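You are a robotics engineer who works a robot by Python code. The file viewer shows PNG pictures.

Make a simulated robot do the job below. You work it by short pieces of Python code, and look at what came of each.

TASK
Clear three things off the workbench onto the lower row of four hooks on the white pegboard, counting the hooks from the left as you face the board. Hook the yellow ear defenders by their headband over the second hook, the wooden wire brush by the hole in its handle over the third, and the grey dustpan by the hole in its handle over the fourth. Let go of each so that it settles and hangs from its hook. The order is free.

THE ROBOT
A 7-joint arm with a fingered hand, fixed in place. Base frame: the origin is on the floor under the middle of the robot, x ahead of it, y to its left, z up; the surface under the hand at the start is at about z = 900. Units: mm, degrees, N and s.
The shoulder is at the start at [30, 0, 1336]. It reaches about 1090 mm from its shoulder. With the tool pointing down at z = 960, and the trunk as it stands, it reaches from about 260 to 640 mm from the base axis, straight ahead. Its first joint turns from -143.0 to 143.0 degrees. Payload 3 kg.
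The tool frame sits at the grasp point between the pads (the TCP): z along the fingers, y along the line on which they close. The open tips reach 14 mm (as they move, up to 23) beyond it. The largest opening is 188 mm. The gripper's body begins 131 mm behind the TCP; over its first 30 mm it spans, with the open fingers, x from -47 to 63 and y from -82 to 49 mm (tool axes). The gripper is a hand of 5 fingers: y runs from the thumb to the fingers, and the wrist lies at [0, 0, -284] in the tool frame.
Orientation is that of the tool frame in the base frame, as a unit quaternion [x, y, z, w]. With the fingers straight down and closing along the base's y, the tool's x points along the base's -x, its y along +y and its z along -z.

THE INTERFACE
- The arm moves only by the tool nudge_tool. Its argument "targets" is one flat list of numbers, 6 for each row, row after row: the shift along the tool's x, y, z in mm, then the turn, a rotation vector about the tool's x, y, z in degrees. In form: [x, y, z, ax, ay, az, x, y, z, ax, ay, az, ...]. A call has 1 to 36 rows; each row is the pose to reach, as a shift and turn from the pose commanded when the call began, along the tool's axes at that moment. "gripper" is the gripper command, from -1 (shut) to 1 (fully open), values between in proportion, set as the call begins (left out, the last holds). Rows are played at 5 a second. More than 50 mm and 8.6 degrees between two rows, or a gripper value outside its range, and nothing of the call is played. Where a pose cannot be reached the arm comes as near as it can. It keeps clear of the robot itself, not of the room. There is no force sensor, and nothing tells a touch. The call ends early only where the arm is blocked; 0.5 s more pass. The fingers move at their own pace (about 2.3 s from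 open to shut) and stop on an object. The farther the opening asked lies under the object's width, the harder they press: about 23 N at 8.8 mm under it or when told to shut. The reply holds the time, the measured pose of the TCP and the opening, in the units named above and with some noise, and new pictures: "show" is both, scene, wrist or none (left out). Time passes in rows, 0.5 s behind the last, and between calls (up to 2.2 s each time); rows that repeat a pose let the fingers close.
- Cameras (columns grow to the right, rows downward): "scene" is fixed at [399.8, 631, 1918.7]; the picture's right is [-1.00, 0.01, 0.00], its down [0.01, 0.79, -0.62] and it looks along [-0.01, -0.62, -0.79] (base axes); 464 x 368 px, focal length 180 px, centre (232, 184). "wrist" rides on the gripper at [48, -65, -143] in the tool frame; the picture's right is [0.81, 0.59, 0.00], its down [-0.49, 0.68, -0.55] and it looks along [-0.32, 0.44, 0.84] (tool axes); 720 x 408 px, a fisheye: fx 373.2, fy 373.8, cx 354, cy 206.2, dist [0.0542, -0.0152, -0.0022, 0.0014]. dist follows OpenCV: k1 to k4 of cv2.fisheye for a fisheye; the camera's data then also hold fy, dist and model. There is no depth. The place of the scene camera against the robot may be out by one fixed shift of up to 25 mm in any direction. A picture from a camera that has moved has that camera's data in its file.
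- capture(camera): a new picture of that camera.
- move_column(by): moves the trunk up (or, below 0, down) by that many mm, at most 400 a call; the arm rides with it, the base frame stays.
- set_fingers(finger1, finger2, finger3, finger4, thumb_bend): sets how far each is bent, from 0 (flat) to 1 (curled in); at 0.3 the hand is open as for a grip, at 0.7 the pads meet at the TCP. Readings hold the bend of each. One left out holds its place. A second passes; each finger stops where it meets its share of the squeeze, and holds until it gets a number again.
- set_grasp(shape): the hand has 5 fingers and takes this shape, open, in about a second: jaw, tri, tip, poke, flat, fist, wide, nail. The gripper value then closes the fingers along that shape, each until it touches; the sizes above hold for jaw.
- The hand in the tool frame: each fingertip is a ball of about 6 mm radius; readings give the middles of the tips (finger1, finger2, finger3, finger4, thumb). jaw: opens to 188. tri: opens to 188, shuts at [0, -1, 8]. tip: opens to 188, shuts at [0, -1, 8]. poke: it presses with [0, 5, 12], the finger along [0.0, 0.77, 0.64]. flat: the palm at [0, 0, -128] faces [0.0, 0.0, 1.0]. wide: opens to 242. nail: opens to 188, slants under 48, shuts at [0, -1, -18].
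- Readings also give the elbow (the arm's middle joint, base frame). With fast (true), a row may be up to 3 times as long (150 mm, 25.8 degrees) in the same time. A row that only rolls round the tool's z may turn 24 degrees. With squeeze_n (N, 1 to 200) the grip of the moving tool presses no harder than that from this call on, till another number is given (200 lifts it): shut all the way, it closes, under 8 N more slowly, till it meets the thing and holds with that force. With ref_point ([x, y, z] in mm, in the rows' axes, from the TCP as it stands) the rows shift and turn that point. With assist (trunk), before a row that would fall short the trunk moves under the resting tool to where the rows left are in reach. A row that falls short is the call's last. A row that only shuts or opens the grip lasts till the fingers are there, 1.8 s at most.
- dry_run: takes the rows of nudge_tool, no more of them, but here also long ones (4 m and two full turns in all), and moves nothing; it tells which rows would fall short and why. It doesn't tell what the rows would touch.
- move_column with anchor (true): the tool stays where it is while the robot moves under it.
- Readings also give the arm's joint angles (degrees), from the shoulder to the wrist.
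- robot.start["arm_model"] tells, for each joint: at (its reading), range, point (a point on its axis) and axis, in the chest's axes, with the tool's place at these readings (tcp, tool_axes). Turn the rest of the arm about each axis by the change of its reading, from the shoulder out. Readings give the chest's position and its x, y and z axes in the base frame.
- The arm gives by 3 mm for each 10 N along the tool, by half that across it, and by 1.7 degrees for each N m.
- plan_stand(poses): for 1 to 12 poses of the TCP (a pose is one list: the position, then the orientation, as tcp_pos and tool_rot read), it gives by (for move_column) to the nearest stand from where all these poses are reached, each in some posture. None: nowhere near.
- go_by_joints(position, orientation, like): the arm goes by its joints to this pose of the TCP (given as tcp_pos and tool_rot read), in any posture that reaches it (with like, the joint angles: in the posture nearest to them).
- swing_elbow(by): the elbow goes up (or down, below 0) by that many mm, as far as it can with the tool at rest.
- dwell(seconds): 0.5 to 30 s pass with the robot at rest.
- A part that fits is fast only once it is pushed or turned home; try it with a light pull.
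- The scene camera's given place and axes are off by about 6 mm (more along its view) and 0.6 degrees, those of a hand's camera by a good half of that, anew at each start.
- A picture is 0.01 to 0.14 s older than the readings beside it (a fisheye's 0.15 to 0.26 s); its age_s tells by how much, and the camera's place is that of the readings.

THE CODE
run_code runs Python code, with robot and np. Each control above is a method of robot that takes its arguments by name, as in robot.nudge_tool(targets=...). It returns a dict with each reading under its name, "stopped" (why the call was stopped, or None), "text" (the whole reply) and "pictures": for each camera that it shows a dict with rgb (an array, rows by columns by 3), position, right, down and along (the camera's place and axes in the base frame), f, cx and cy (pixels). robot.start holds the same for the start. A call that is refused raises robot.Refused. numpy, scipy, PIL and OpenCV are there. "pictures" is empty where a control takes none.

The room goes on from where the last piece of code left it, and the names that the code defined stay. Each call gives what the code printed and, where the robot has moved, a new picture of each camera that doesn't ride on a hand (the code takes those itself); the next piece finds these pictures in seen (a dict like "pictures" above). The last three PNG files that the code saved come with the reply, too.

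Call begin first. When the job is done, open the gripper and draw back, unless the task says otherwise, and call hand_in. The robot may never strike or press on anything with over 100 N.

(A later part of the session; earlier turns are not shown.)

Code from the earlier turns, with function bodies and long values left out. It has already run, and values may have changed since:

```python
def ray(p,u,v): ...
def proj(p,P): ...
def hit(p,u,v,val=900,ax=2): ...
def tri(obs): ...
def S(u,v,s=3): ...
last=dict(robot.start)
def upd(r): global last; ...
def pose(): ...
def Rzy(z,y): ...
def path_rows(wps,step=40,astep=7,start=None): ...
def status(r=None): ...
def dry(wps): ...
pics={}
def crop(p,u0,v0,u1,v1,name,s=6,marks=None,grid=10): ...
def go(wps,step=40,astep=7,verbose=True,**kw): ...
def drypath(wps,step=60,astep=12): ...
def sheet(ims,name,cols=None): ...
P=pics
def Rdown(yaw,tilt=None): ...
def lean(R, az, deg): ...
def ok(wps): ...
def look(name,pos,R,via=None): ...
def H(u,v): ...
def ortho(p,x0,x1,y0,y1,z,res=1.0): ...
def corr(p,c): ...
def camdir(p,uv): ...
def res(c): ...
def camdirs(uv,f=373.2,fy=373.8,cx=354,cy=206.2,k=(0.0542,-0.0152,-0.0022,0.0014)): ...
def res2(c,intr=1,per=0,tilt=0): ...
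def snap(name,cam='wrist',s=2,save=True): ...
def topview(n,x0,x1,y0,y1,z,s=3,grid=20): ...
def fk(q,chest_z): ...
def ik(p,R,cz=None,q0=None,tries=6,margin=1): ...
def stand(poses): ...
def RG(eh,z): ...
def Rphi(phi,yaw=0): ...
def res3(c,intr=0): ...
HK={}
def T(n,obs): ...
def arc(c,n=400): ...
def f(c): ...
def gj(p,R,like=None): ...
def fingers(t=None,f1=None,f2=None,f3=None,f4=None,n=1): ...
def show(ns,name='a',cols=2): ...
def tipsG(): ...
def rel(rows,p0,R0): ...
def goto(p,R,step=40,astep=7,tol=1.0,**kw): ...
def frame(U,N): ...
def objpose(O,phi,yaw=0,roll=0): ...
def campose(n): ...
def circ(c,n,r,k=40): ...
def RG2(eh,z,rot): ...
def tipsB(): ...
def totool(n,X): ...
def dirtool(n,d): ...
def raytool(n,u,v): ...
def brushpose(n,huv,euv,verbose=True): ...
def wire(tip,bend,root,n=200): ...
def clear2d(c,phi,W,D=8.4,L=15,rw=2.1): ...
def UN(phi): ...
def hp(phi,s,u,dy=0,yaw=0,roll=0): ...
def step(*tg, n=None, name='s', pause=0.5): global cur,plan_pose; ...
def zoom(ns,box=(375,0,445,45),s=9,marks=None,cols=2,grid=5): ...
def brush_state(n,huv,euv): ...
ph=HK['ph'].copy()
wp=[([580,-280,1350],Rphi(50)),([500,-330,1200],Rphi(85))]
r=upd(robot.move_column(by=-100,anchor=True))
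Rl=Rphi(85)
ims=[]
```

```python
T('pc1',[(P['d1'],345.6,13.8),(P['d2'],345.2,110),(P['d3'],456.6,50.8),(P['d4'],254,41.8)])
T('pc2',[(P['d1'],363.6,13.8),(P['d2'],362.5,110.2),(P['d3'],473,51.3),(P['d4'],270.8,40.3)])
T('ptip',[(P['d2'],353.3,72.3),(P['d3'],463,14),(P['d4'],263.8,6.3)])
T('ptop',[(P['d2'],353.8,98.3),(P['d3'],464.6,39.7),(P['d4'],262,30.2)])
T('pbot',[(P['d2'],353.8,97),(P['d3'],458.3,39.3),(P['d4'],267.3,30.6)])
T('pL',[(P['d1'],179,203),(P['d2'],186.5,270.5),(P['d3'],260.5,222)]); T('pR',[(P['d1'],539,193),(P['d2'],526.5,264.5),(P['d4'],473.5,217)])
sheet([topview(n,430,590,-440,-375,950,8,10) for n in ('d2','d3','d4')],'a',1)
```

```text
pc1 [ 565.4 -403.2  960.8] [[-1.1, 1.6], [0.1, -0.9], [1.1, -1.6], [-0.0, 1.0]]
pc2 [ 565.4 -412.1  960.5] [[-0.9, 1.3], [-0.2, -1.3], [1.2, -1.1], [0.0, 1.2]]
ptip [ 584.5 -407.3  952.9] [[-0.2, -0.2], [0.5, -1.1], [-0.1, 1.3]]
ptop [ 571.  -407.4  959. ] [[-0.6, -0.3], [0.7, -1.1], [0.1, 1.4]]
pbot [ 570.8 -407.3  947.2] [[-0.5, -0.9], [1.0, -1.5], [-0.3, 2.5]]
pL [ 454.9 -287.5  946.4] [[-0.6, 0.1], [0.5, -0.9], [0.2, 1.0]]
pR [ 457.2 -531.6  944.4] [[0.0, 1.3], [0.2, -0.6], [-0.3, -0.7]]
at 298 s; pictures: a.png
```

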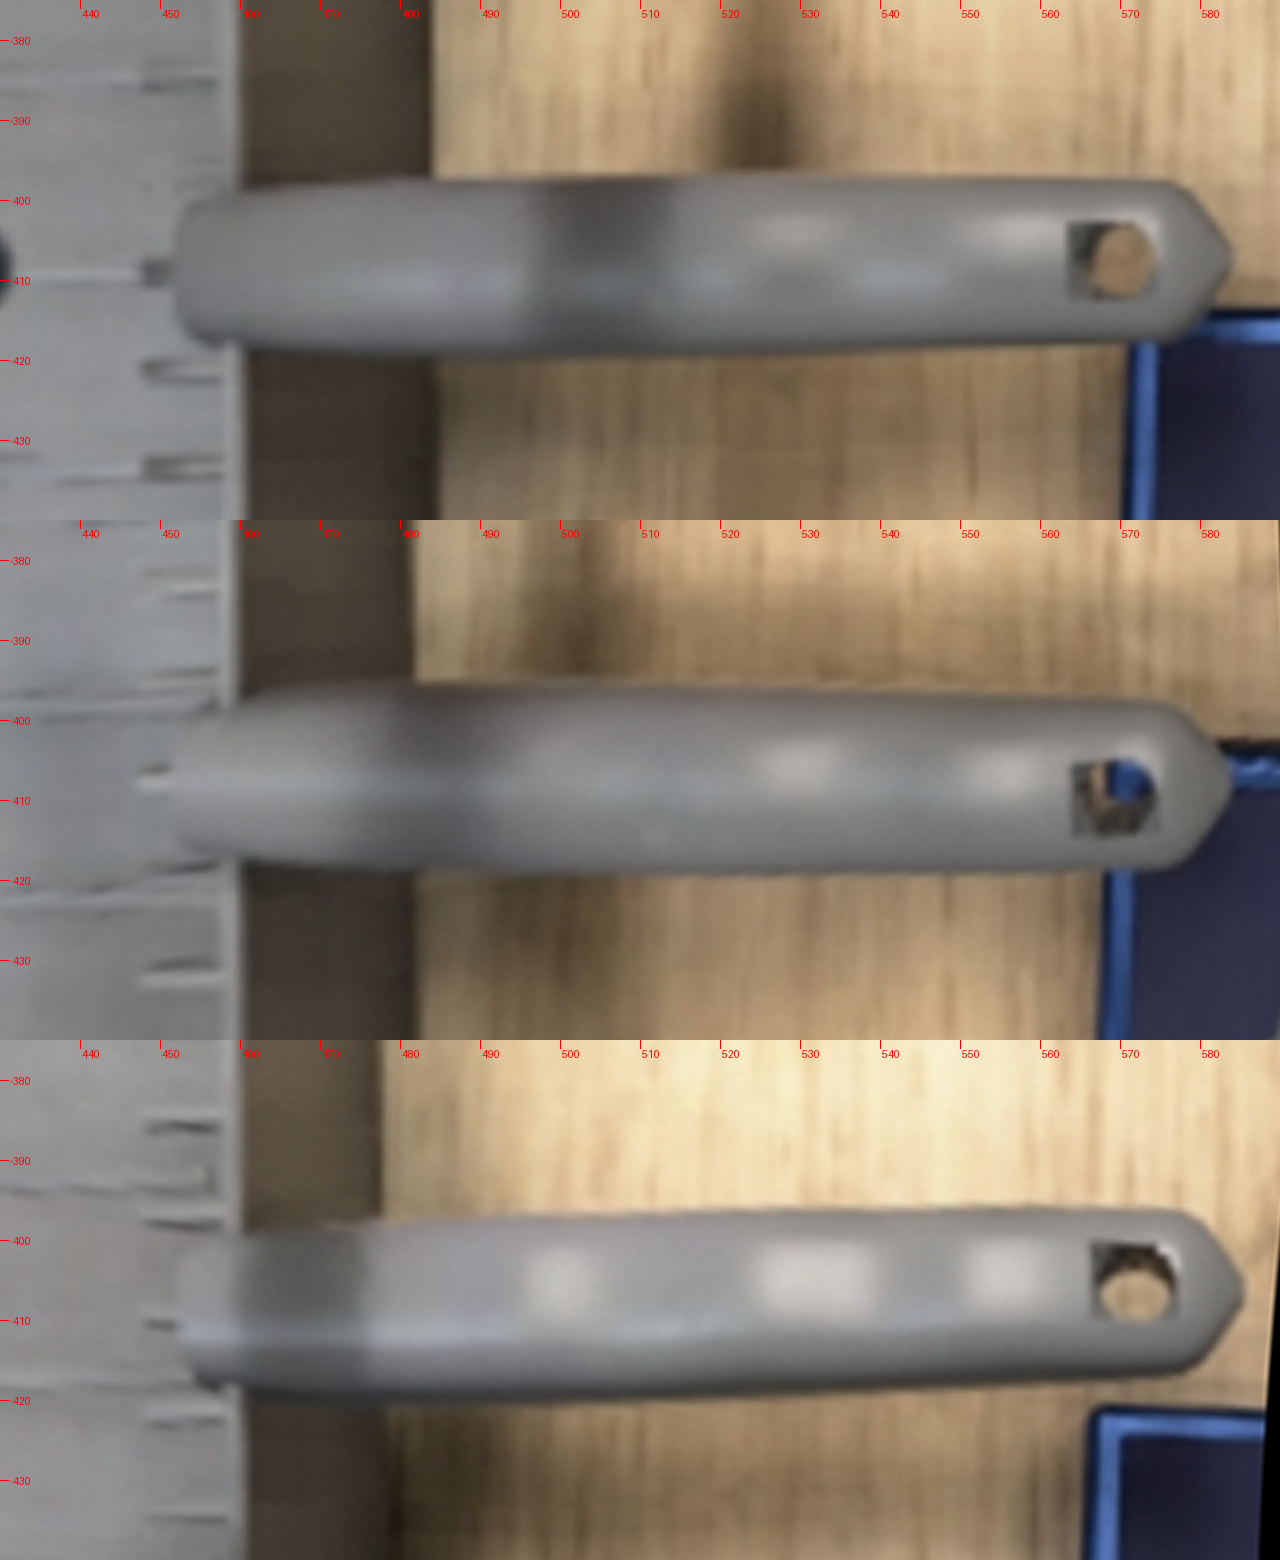

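```python
pax=np.array([np.cos(np.radians(.6)),np.sin(np.radians(.6)),0]); PH=np.array([571,-407.4,953.2])
Pd=PH-pax*67; Pd[2]=954
Rd=lean(lean(RG2(pax,[0,0,-1],15),0,6),90,3)
OBJ_p=Rd.inv().apply(PH-Pd); OBJ_R=Rd.inv()*frame(pax,np.array([0,0,-1.]))
BEND=HK['4Rbend'].copy()
print(stand([(Pd,Rd)]),stand([hp(65,-45,1)]),stand([hp(60,-40,3)]),stand([hp(65,-45,1),hp(45,-3,2),hp(25,3,2),hp(11,12,0)]))
print(hp(65,-45,1)[0],hp(65,-45,1)[1].apply([0,0,1]),hp(11,12,0)[0],hp(11,12,0)[1].apply([0,0,1]))
fingers(t=.55,f1=.38,f2=.56,f3=.34,f4=.55,n=2)
if ok([(Pd+[0,0,50],Rd),(Pd,Rd)]):
    goto(Pd+[0,0,50],Rd,step=20); goto(Pd+[0,0,25],Rd,step=10); upd(robot.dwell(seconds=.5))
p=snap('d5',save=False); t,R=pose(); tips=t+R.apply(np.array(last['fingertips']))-[0,0,25]; print(tips)
crop(p,0,0,720,408,'a',2,marks=[PH-pax*d for d in (0,30,60,90)]+list(tips),grid=50)
```

```text
by: 0.0 by: None by: 100.0 by: None
[ 663.1 -399.4 1396.2] [ 0.5  0.1 -0.9] [ 740.5 -399.4 1314.6] [ 1.   0.1 -0.1]
bend [0.38, 0.56, 0.34, 0.55, 0.55] tips(grip frame) [[65.2, 47.7, 7.7], [-12.5, 37.8, 7.8], [-90.3, -0.1, 7.0], [-12.7, -39.7, 7.5], [34.2, -24.7, 8.2]]
t 302.6 pos [504.1, -406.3, 1001.2] z [0.104, 0.057, -0.993] y [-0.618, -0.778, -0.109] w 64.4 J [59.6, 26.5, -10.7, 6.4, 10.7, 23.8, 87.0] trunk [-318.0, 172.0] stopped None
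t 304.2 pos [503.6, -409.7, 978.4] z [0.108, 0.049, -0.993] y [-0.618, -0.779, -0.106] w 64.4 J [59.2, 27.2, -10.5, 6.7, 9.7, 22.7, 86.8] trunk [-318.0, 172.0] stopped None
[[ 579.8 -438.3  952.7]
 [ 502.7 -449.1  943.8]
 [ 418.  -433.1  936.2]
 [ 481.9 -374.5  945.3]
 [ 530.9 -376.6  949.8]]
at 305 s; pictures: scene, a.png
```

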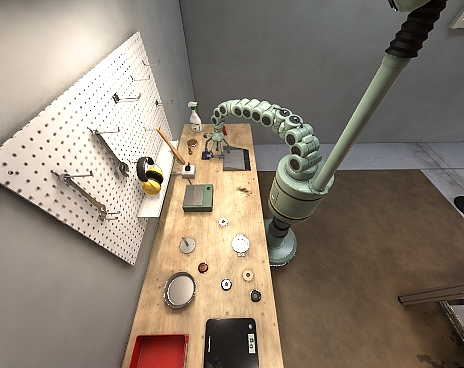

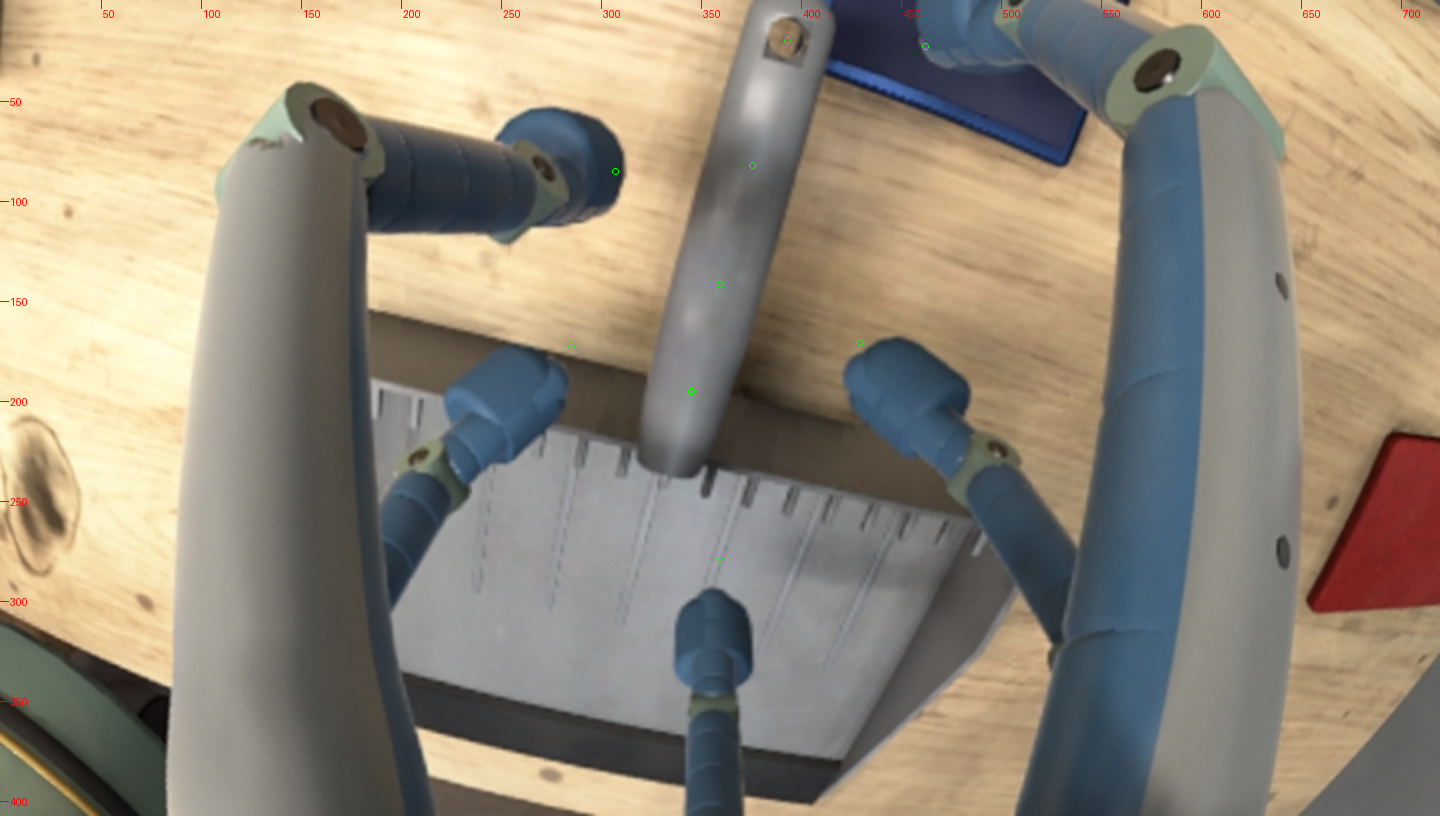

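```python
for lp,lr in ((8,1.5),(8,0),(10,1.5),(10,0)):
    Rd=lean(lean(RG2(pax,[0,0,-1],15),0,lp),90,lr)
    OBJ_p=Rd.inv().apply(PH-Pd); OBJ_R=Rd.inv()*frame(pax,np.array([0,0,-1.]))
    print(lp,lr,[stand([hp(ph_,-42,1,0,yw)]) for ph_,yw in ((65,0),(65,-8),(62,0),(62,-8),(60,0))],stand([hp(62,-42,1),hp(45,-3,2),hp(25,3,2),hp(11,12,0)]))
```

```text
8 1.5 ['by: None', 'by: 100.0', 'by: 100.0', 'by: 100.0', 'by: 100.0'] by: 100.0
8 0 ['by: 100.0', 'by: 100.0', 'by: 100.0', 'by: 100.0', 'by: 100.0'] by: 100.0
10 1.5 ['by: 100.0', 'by: 100.0', 'by: 100.0', 'by: 100.0', 'by: 100.0'] by: 100.0
10 0 ['by: 100.0', 'by: 100.0', 'by: 100.0', 'by: 100.0', 'by: 100.0'] by: 100.0
at 305 s; pictures: scene
```

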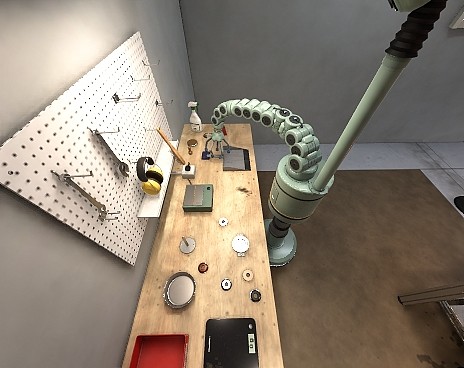

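```python
Pd=PH-pax*67; Pd[2]=953.5
Rd=lean(lean(RG2(pax,[0,0,-1],15),0,8.5),90,1.5)
goto(Pd+[0,0,15],Rd,step=8); goto(Pd,Rd,step=5); upd(robot.dwell(seconds=.5)); snap('d6',save=False); print(campose('d6')[0],Pd)
fingers(t=.75,f1=.75,f2=.75,f3=.75,f4=.75,n=2); snap('d7',save=False)
t,R=pose(); print(t+R.apply(np.array(last['fingertips'])))
show(['d6','d7'])
```

```text
t 306.1 pos [505.7, -408.6, 968.7] z [0.144, 0.019, -0.989] y [-0.617, -0.78, -0.105] w 64.4 J [59.6, 26.3, -11.0, 8.9, 11.8, 19.7, 85.5] trunk [-318.0, 172.0] stopped None
t 307.6 pos [504.2, -408.6, 954.6] z [0.142, 0.02, -0.99] y [-0.612, -0.784, -0.104] w 64.4 J [59.5, 26.9, -10.8, 8.7, 11.1, 19.4, 84.8] trunk [-318.0, 172.0] stopped None
[ 503.4 -407.6  955. ] [ 504.  -408.1  953.5]
bend [0.55, 0.66, 0.49, 0.66, 0.67] tips(grip frame) [[34.3, 25.5, 9.1], [-5.2, 14.8, 6.2], [-55.3, 0.5, 11.0], [-5.7, -15.7, 6.4], [14.9, -10.7, 9.2]]
[[ 543.9 -423.8  952.4]
 [ 502.9 -423.9  949.4]
 [ 452.1 -423.2  937.1]
 [ 494.4 -394.6  948.6]
 [ 515.8 -394.   948.9]]
at 310 s; pictures: scene, a.png
```

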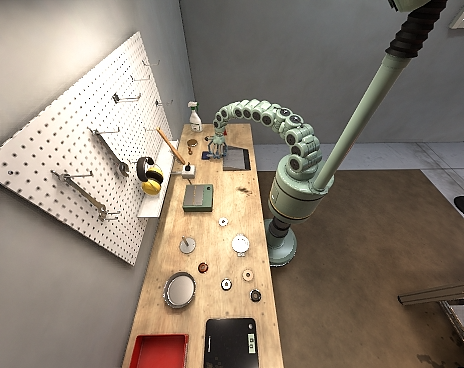

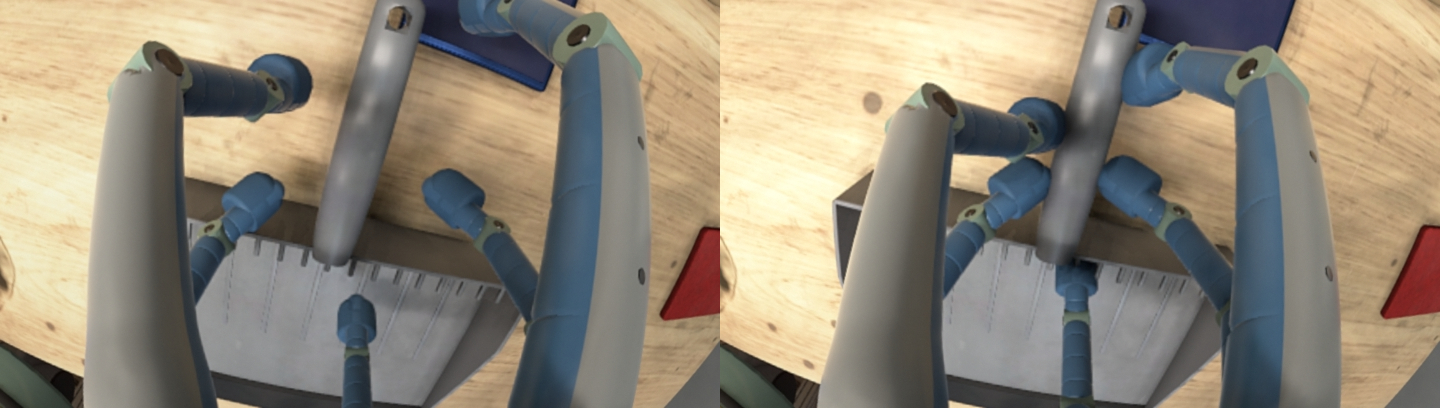

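```python
t,R=pose()
go([(t+[0,0,40],R)],step=5); upd(robot.dwell(seconds=.5)); snap('d8',save=False); print(tipsG())
upd(robot.dwell(seconds=3)); snap('d9',save=False); print(tipsG())
show(['d6','d7','d8','d9'])
```

```text
t 312.3 pos [502.8, -410.1, 995.4] z [0.148, 0.025, -0.989] y [-0.611, -0.784, -0.111] w 20.2 J [58.8, 25.1, -10.2, 9.3, 13.1, 20.4, 83.8] trunk [-318.0, 172.0] stopped None
[[29.6, 22.6, 8.7], [-5.8, 16.1, 6.0], [-53.9, 0.6, 12.0], [-4.6, -13.5, 4.9], [14.0, -10.4, 8.8]]
[[29.6, 22.6, 8.7], [-5.8, 16.1, 6.0], [-53.9, 0.6, 12.0], [-4.6, -13.5, 4.9], [14.0, -10.4, 8.8]]
at 316 s; pictures: scene, a.png
```

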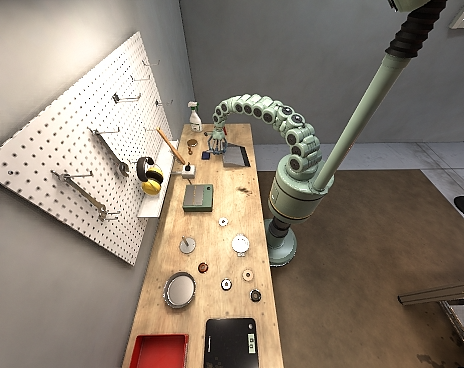

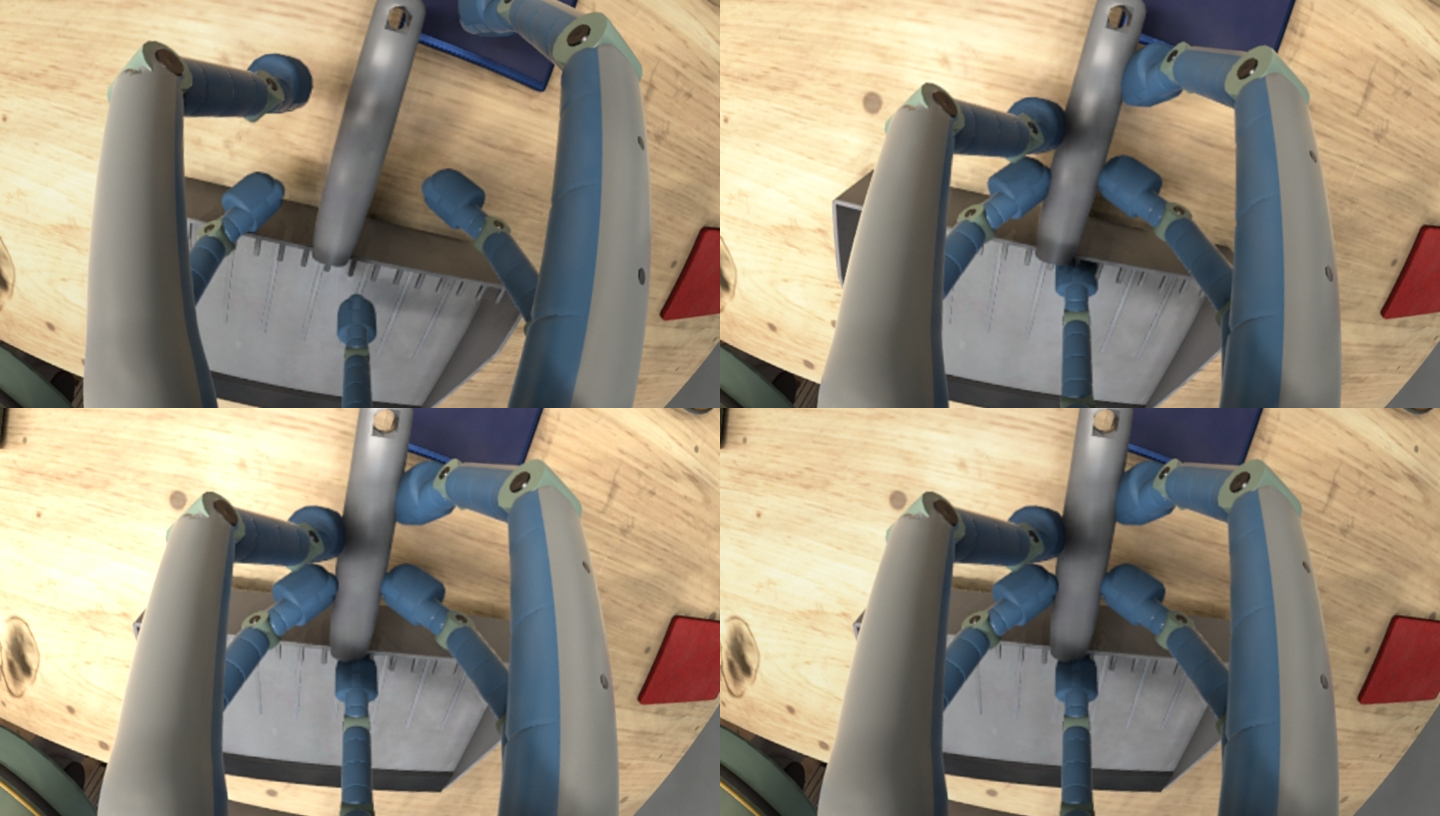

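```python
for n,uv in (('d7',(330,401)),('d9',(330,377))):
    print(n,[hit(pics[n],*uv,z) for z in (900,910,920,940)])
print(hit(pics['d9'],385.5,14,1003),hit(pics['d9'],385.5,14,1010))
sheet([crop('d7',200,200,520,408,None,3,grid=20),crop('d9',200,200,520,408,None,3,grid=20)],'a',1)
```

```text
d7 [array([ 272.5, -446.5,  900. ]), array([ 286.1, -443.8,  910. ]), array([ 299.7, -441.1,  920. ]), array([ 326.8, -435.7,  940. ])]
d9 [array([ 260.2, -451.1,  900. ]), array([ 272.1, -448.7,  910. ]), array([ 284. , -446.4,  920. ]), array([ 307.8, -441.7,  940. ])]
[ 569.9 -403.  1003. ] [ 569.2 -402.5 1010. ]
at 316 s; pictures: a.png
```

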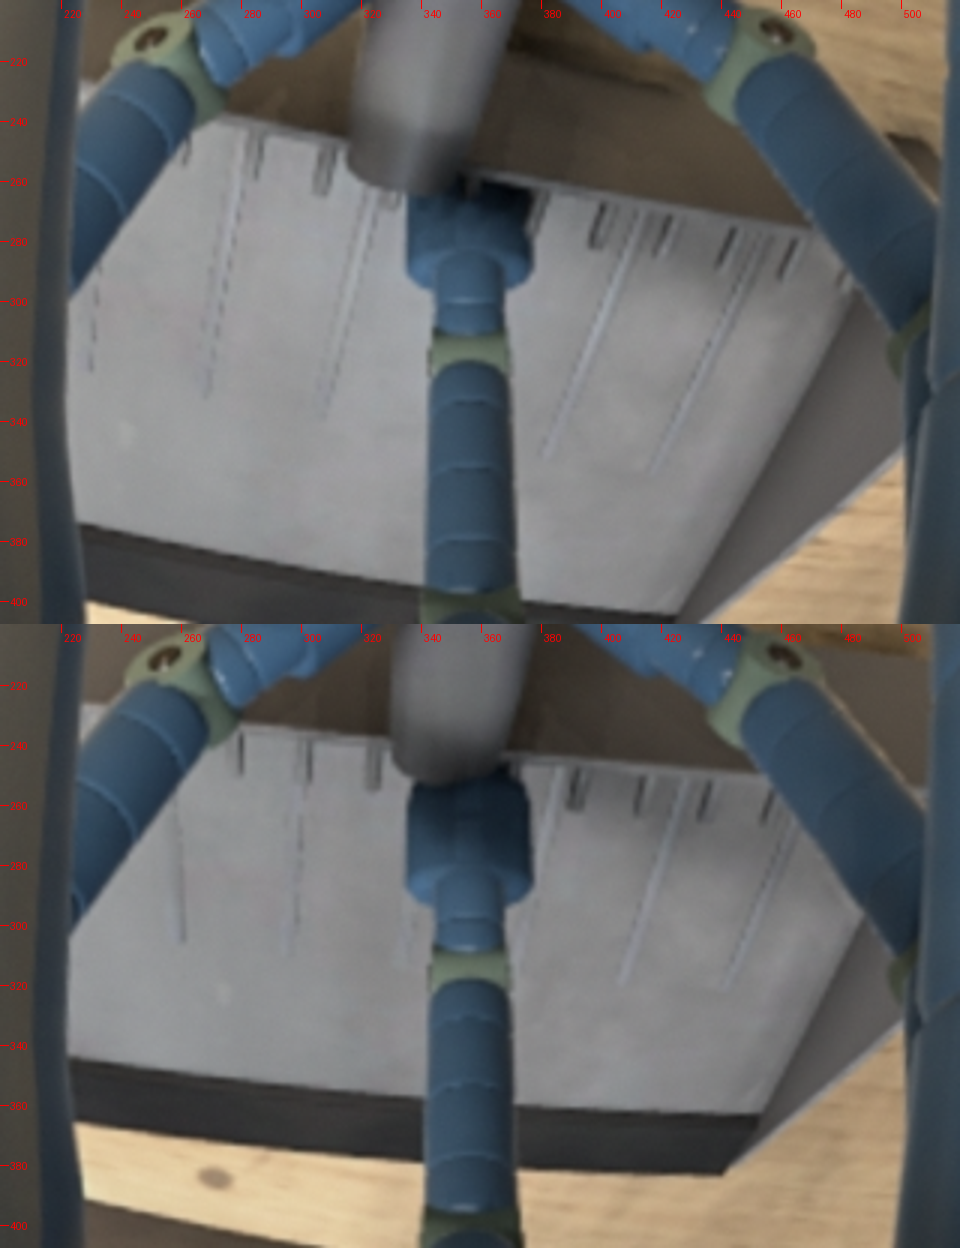

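```python
go([(Pd+[0,0,2],Rd)],step=5); snap('d10',save=False)
fingers(t=.55,f1=.40,f2=.56,f3=.38,f4=.55,n=2)
go([(Pd+[0,0,55],Rd)],step=10); upd(robot.dwell(seconds=.5)); snap('d11',save=False)
fingers(t=.54,f1=.54,f2=.56,f4=.56)
ims=[]
for b in (.7,.75,.8,.85,.9,.95,1.0):
    fingers(f3=b,n=1.5); snap('c%d'%round(b*100),save=False)
show(['d10','d11','c80','c85','c90','c100'])
```

```text
t 318.2 pos [504.0, -406.9, 956.0] z [0.145, 0.028, -0.989] y [-0.615, -0.781, -0.112] w 19.3 J [58.0, 26.8, -9.7, 9.0, 11.4, 19.4, 84.2] trunk [-318.0, 172.0] stopped None
bend [0.4, 0.56, 0.38, 0.55, 0.55] tips(grip frame) [[61.8, 44.6, 7.7], [-12.2, 37.2, 7.3], [-81.9, 0.9, 7.9], [-12.8, -39.4, 7.7], [34.8, -24.9, 7.0]]
t 321.7 pos [504.3, -408.7, 1008.3] z [0.151, 0.026, -0.988] y [-0.614, -0.781, -0.114] w 59.7 J [59.5, 24.8, -10.7, 9.1, 13.8, 21.0, 84.3] trunk [-318.0, 172.0] stopped None
bend [0.54, 0.56, 0.38, 0.56, 0.54] tips(grip frame) [[35.7, 25.8, 8.6], [-12.2, 37.2, 7.3], [-81.9, 0.9, 7.9], [-11.9, -36.6, 8.4], [35.2, -26.2, 6.9]]
bend [0.54, 0.56, 0.66, 0.56, 0.54] tips(grip frame) [[35.7, 25.8, 8.6], [-12.2, 37.2, 7.3], [-13.4, -0.0, 8.4], [-11.9, -36.6, 8.4], [35.2, -26.2, 6.9]]
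bend [0.54, 0.56, 0.75, 0.56, 0.54] tips(grip frame) [[35.7, 25.8, 8.6], [-12.2, 37.2, 7.3], [6.9, -0.7, -2.2], [-11.9, -36.6, 8.4], [35.2, -26.2, 6.9]]
bend [0.54, 0.56, 0.8, 0.56, 0.54] tips(grip frame) [[35.7, 25.8, 8.6], [-12.2, 37.2, 7.3], [18.5, 0.1, -12.5], [-11.9, -36.6, 8.4], [35.2, -26.2, 6.9]]
bend [0.54, 0.56, 0.85, 0.56, 0.54] tips(grip frame) [[35.7, 25.8, 8.6], [-12.2, 37.2, 7.3], [26.9, 0.7, -25.7], [-11.9, -36.6, 8.4], [35.2, -26.2, 6.9]]
bend [0.54, 0.56, 0.9, 0.56, 0.54] tips(grip frame) [[35.7, 25.8, 8.6], [-12.2, 37.2, 7.3], [34.7, -0.2, -39.8], [-11.9, -36.6, 8.4], [35.2, -26.2, 6.9]]
bend [0.54, 0.56, 0.95, 0.56, 0.54] tips(grip frame) [[35.7, 25.8, 8.6], [-12.2, 37.2, 7.3], [38.1, -0.7, -54.2], [-11.9, -36.6, 8.4], [35.2, -26.2, 6.9]]
bend [0.54, 0.56, 1.0, 0.56, 0.54] tips(grip frame) [[35.7, 25.8, 8.6], [-12.2, 37.2, 7.3], [39.5, -0.3, -66.3], [-11.9, -36.6, 8.4], [35.2, -26.2, 6.9]]
at 333 s; pictures: scene, a.png
```

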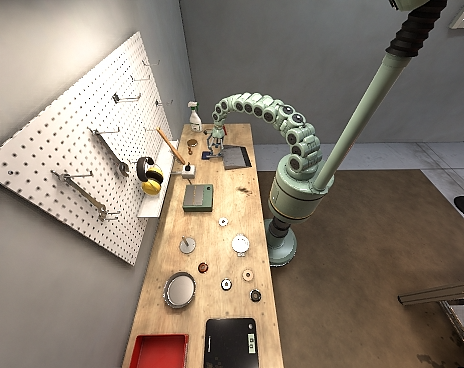

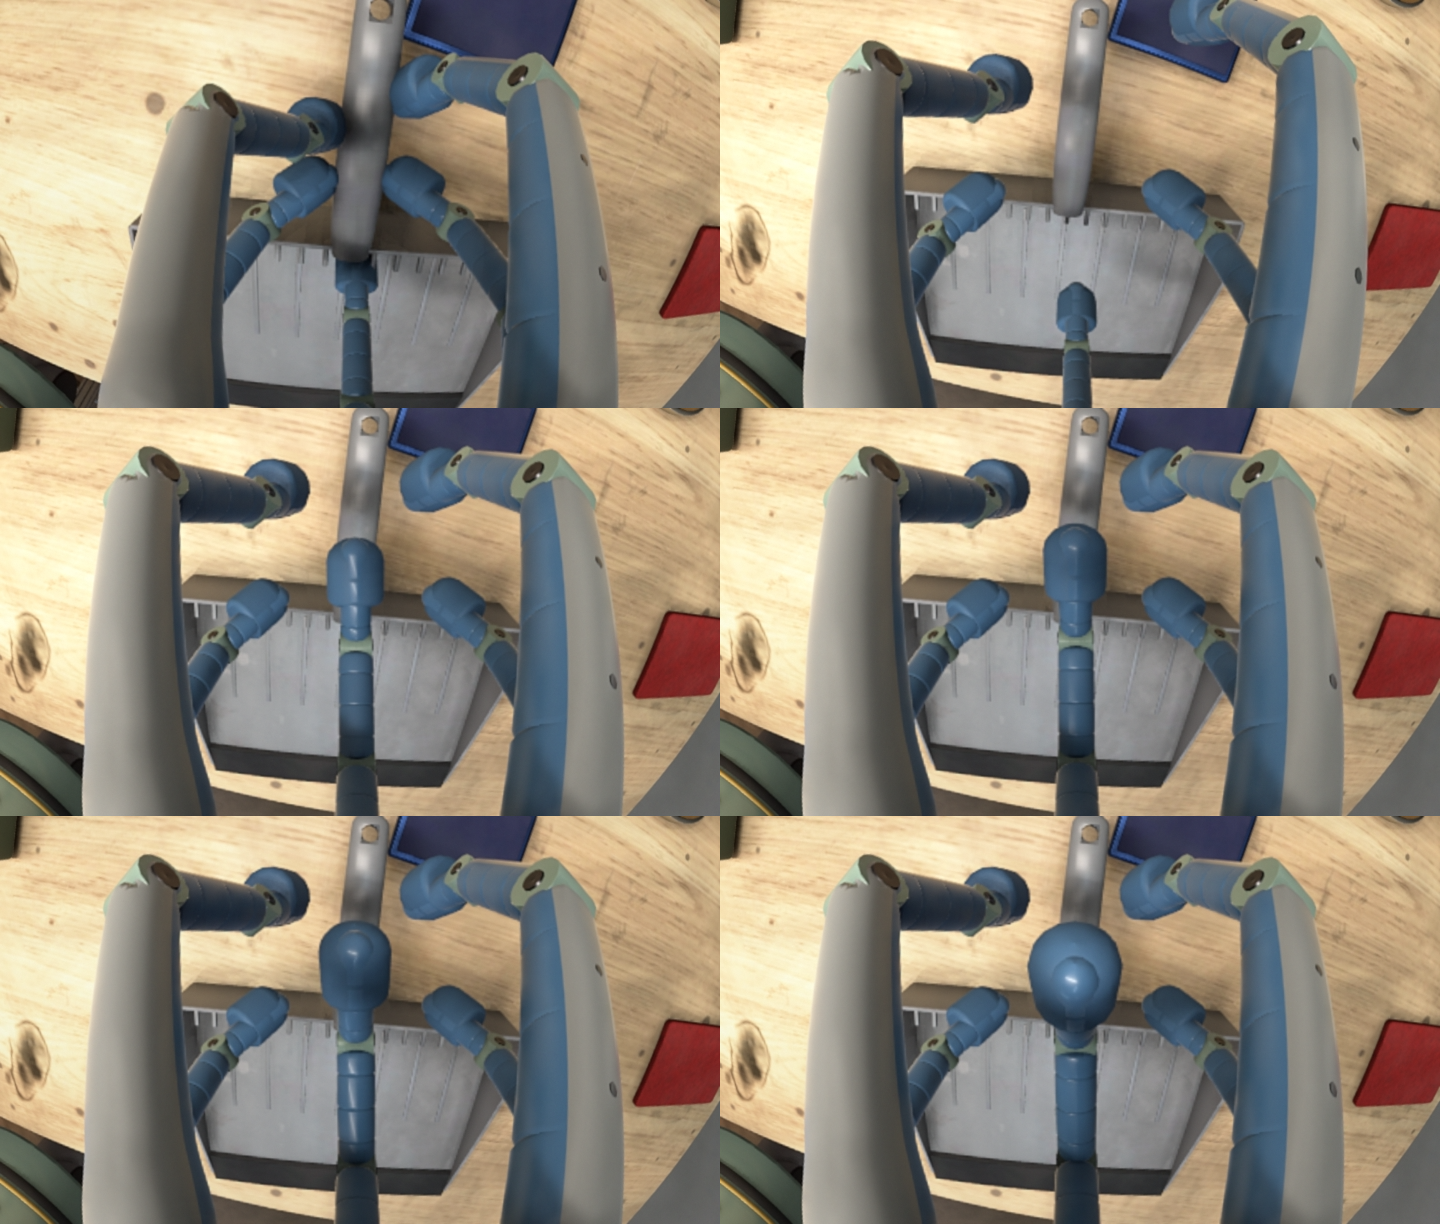

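```python
fingers(t=.35,f1=.35,f2=.35,f3=.3,f4=.35,n=2.5)
for n,tp,R in (('d12',[535,-405,1012],Rphi(80)),('d13',[520,-355,1012],Rphi(82))):
    if ok([(tp,R)]):
        go([(tp,R)],step=25); upd(robot.dwell(seconds=.5)); snap(n,save=False)
sheet([topview(n,430,590,-445,-375,950,8,10) for n in ('d11','d12','d13')],'a',1)
show(['d12','d13'],'b')
```

```text
bend [0.35, 0.35, 0.52, 0.35, 0.36] tips(grip frame) [[71.2, 52.4, 8.2], [-27.6, 84.1, 8.9], [-49.7, 0.1, 1.3], [-27.3, -83.1, 7.6], [74.1, -54.0, 7.8]]
t 337.2 pos [536.0, -405.3, 1012.5] z [0.169, 0.003, -0.986] y [-0.796, -0.59, -0.139] w 88.9 J [54.0, 25.4, -8.4, 8.2, 11.2, 21.1, 102.2] trunk [-318.0, 172.0] stopped None
t 338.9 pos [520.8, -356.2, 1012.1] z [0.136, -0.011, -0.991] y [-0.806, -0.583, -0.104] w 88.8 J [51.1, 22.3, -9.8, 13.2, 14.2, 17.7, 103.9] trunk [-318.0, 172.0] stopped None
at 339 s; pictures: scene, a.png, b.png
```

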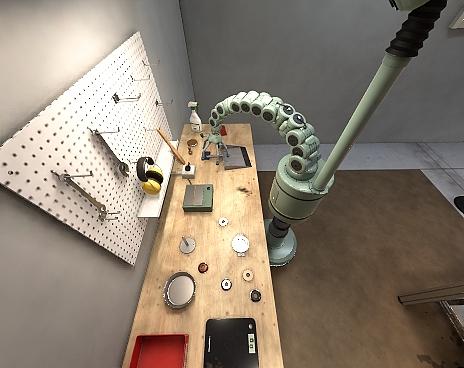

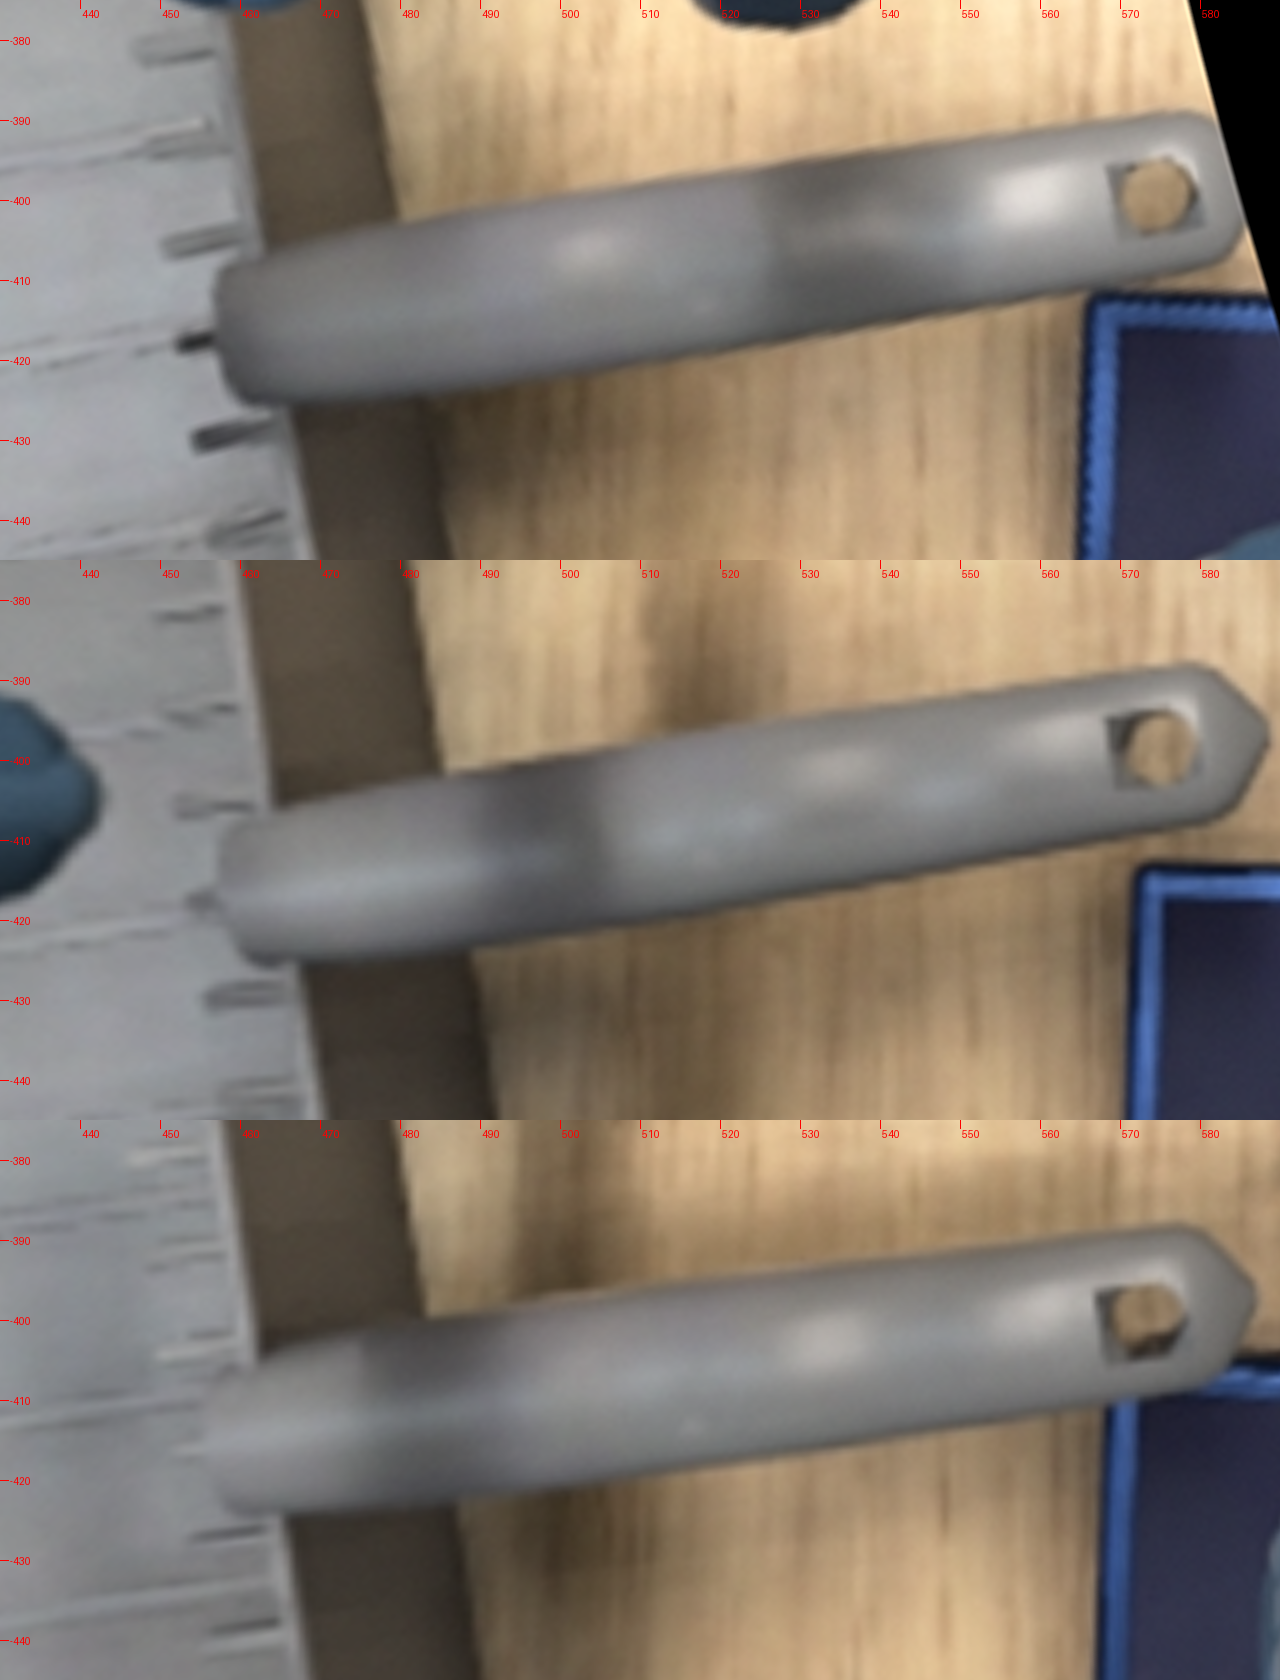

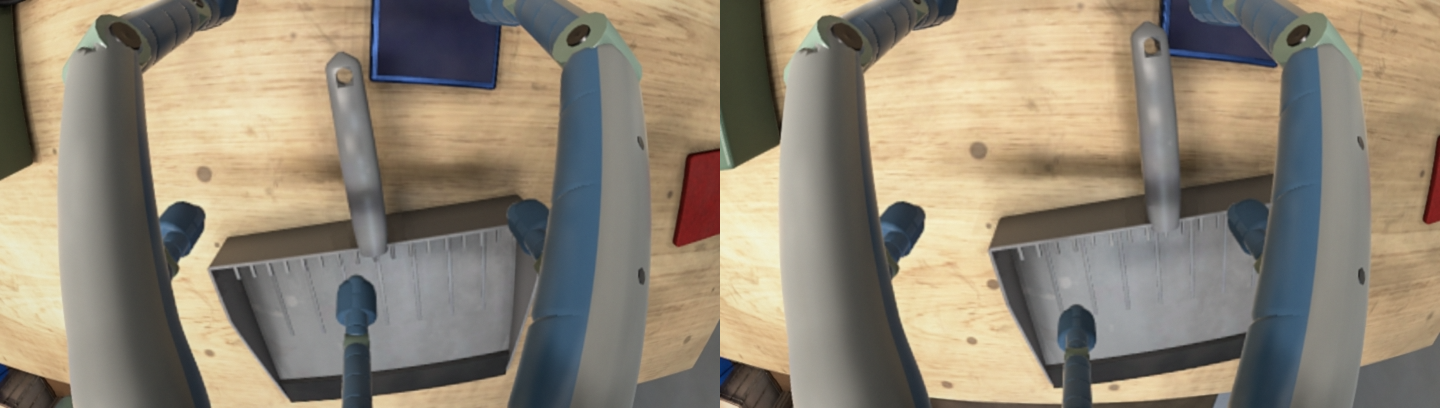

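```python
pax=np.array([np.cos(np.radians(8.3)),np.sin(np.radians(8.3)),0]); plat=np.cross([0,0,1],pax); PH=np.array([575,-398.7,953.2])
Pd=PH-pax*66; Pd[2]=952.5
Rd=lean(RG2(pax,[0,0,-1],36),8.3,26)
OBJ_p=Rd.inv().apply(PH-Pd); OBJ_R=Rd.inv()*frame(pax,np.array([0,0,-1.]))
print(OBJ_p,stand([(Pd,Rd)]),stand([hp(65,-45,1),hp(45,-3,2),hp(25,3,2),hp(11,12,0),hp(11,-60,0)]))
def tipsP(dz=0):
    t,R=pose(); tips=t+R.apply(np.array(last['fingertips'])); print(np.stack([(tips-PH)@pax,(tips-PH)@plat,tips[:,2]-dz],1))
wp=[(Pd+[0,0,70],Rd),(Pd+[0,0,30],Rd)]
if ok(wp+[(Pd,Rd)]):
    fingers(t=.6,f1=.535,f2=.6,f3=.57,f4=.57,n=2)
    go(wp[:1],step=20,astep=5); goto(*wp[1],step=10); upd(robot.dwell(seconds=.5))
    p=snap('d14',save=False); tipsP(30); t,R=pose(); tips=t+R.apply(np.array(last['fingertips']))-[0,0,30]
    crop(p,0,0,720,408,'a',2,marks=[PH-pax*d for d in (0,30,60,90)]+list(tips),grid=50)
```

```text
[ 56.7 -18.4  28.3] by: 0.0 by: 100.0
bend [0.53, 0.6, 0.55, 0.56, 0.61] tips(grip frame) [[37.9, 27.5, 8.0], [-9.1, 28.5, 8.4], [-40.3, -0.2, 8.6], [-12.8, -37.7, 8.0], [23.5, -18.0, 8.9]]
t 344.2 pos [507.2, -408.0, 1022.9] z [0.438, 0.074, -0.896] y [-0.134, -0.98, -0.147] w 31.8 J [47.4, 21.6, 4.9, 16.2, 29.9, 14.3, 22.0] trunk [-318.0, 172.0] stopped None
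t 346.4 pos [508.8, -406.9, 983.0] z [0.438, 0.06, -0.897] y [-0.146, -0.98, -0.137] w 31.8 J [45.4, 23.1, 6.2, 16.1, 31.9, 13.0, 18.8] trunk [-318.0, 172.0] stopped None
[[-21.4   1.1 966.3]
 [-55.  -27.1 949.3]
 [-91.8 -20.4 932.1]
 [-92.3  24.6 931.3]
 [-55.2  29.7 948.6]]
at 347 s; pictures: scene, a.png
```

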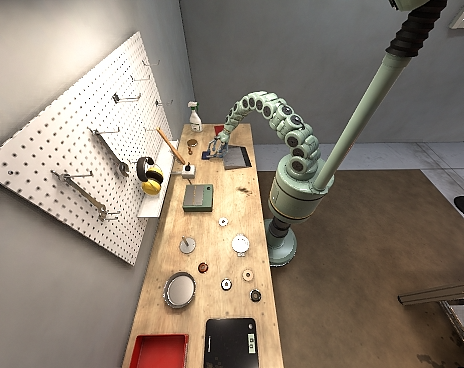

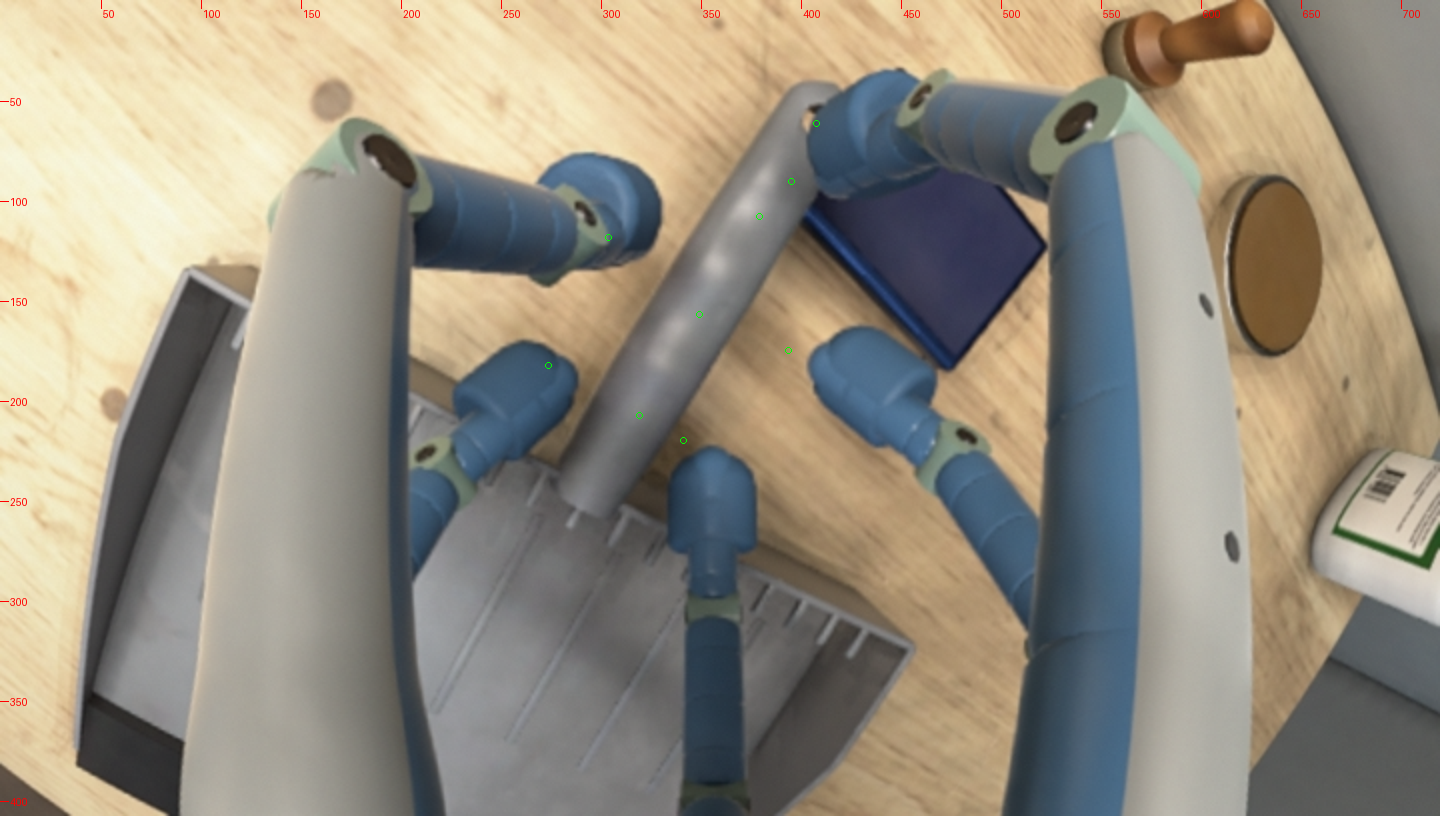

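```python
fingers(f3=.58,f4=.58,n=1.5)
Pd=PH-pax*65-plat*0.5; Pd[2]=953
goto(Pd+[0,0,12],Rd,step=6); snap('d15',save=False); tipsP()
goto(Pd,Rd,step=3); upd(robot.dwell(seconds=.5)); snap('d16',save=False); print(campose('d16')[0],Pd); tipsP()
crop('d16',0,0,720,408,'a',2,marks=[PH-pax*d for d in (0,30,60,90)],grid=50)
```

```text
bend [0.53, 0.6, 0.57, 0.57, 0.61] tips(grip frame) [[37.9, 27.5, 8.0], [-9.1, 28.5, 8.4], [-37.1, -0.6, 6.9], [-12.3, -34.7, 7.7], [23.5, -18.0, 8.9]]
t 350.1 pos [510.9, -408.2, 964.1] z [0.428, 0.068, -0.901] y [-0.136, -0.981, -0.138] w 31.8 J [44.9, 24.2, 6.2, 15.4, 32.1, 13.1, 18.5] trunk [-320.0, 170.0] stopped None
[[-19.2  -0.1 977.2]
 [-52.6 -28.5 960.5]
 [-89.1 -21.5 944.6]
 [-88.8  20.8 944.1]
 [-53.4  28.3 959.8]]
t 352.3 pos [511.4, -409.1, 951.1] z [0.445, 0.063, -0.893] y [-0.138, -0.981, -0.138] w 31.5 J [43.7, 24.8, 7.5, 15.4, 34.7, 12.5, 14.6] trunk [-320.0, 170.0] stopped None
[ 512.1 -407.8  949. ] [ 510.8 -408.6  953. ]
[[-20.4  -0.6 964.9]
 [-52.4 -28.4 946.7]
 [-90.1 -22.1 930.4]
 [-88.6  22.9 930.7]
 [-52.9  28.4 945.9]]
at 353 s; pictures: scene, a.png
```

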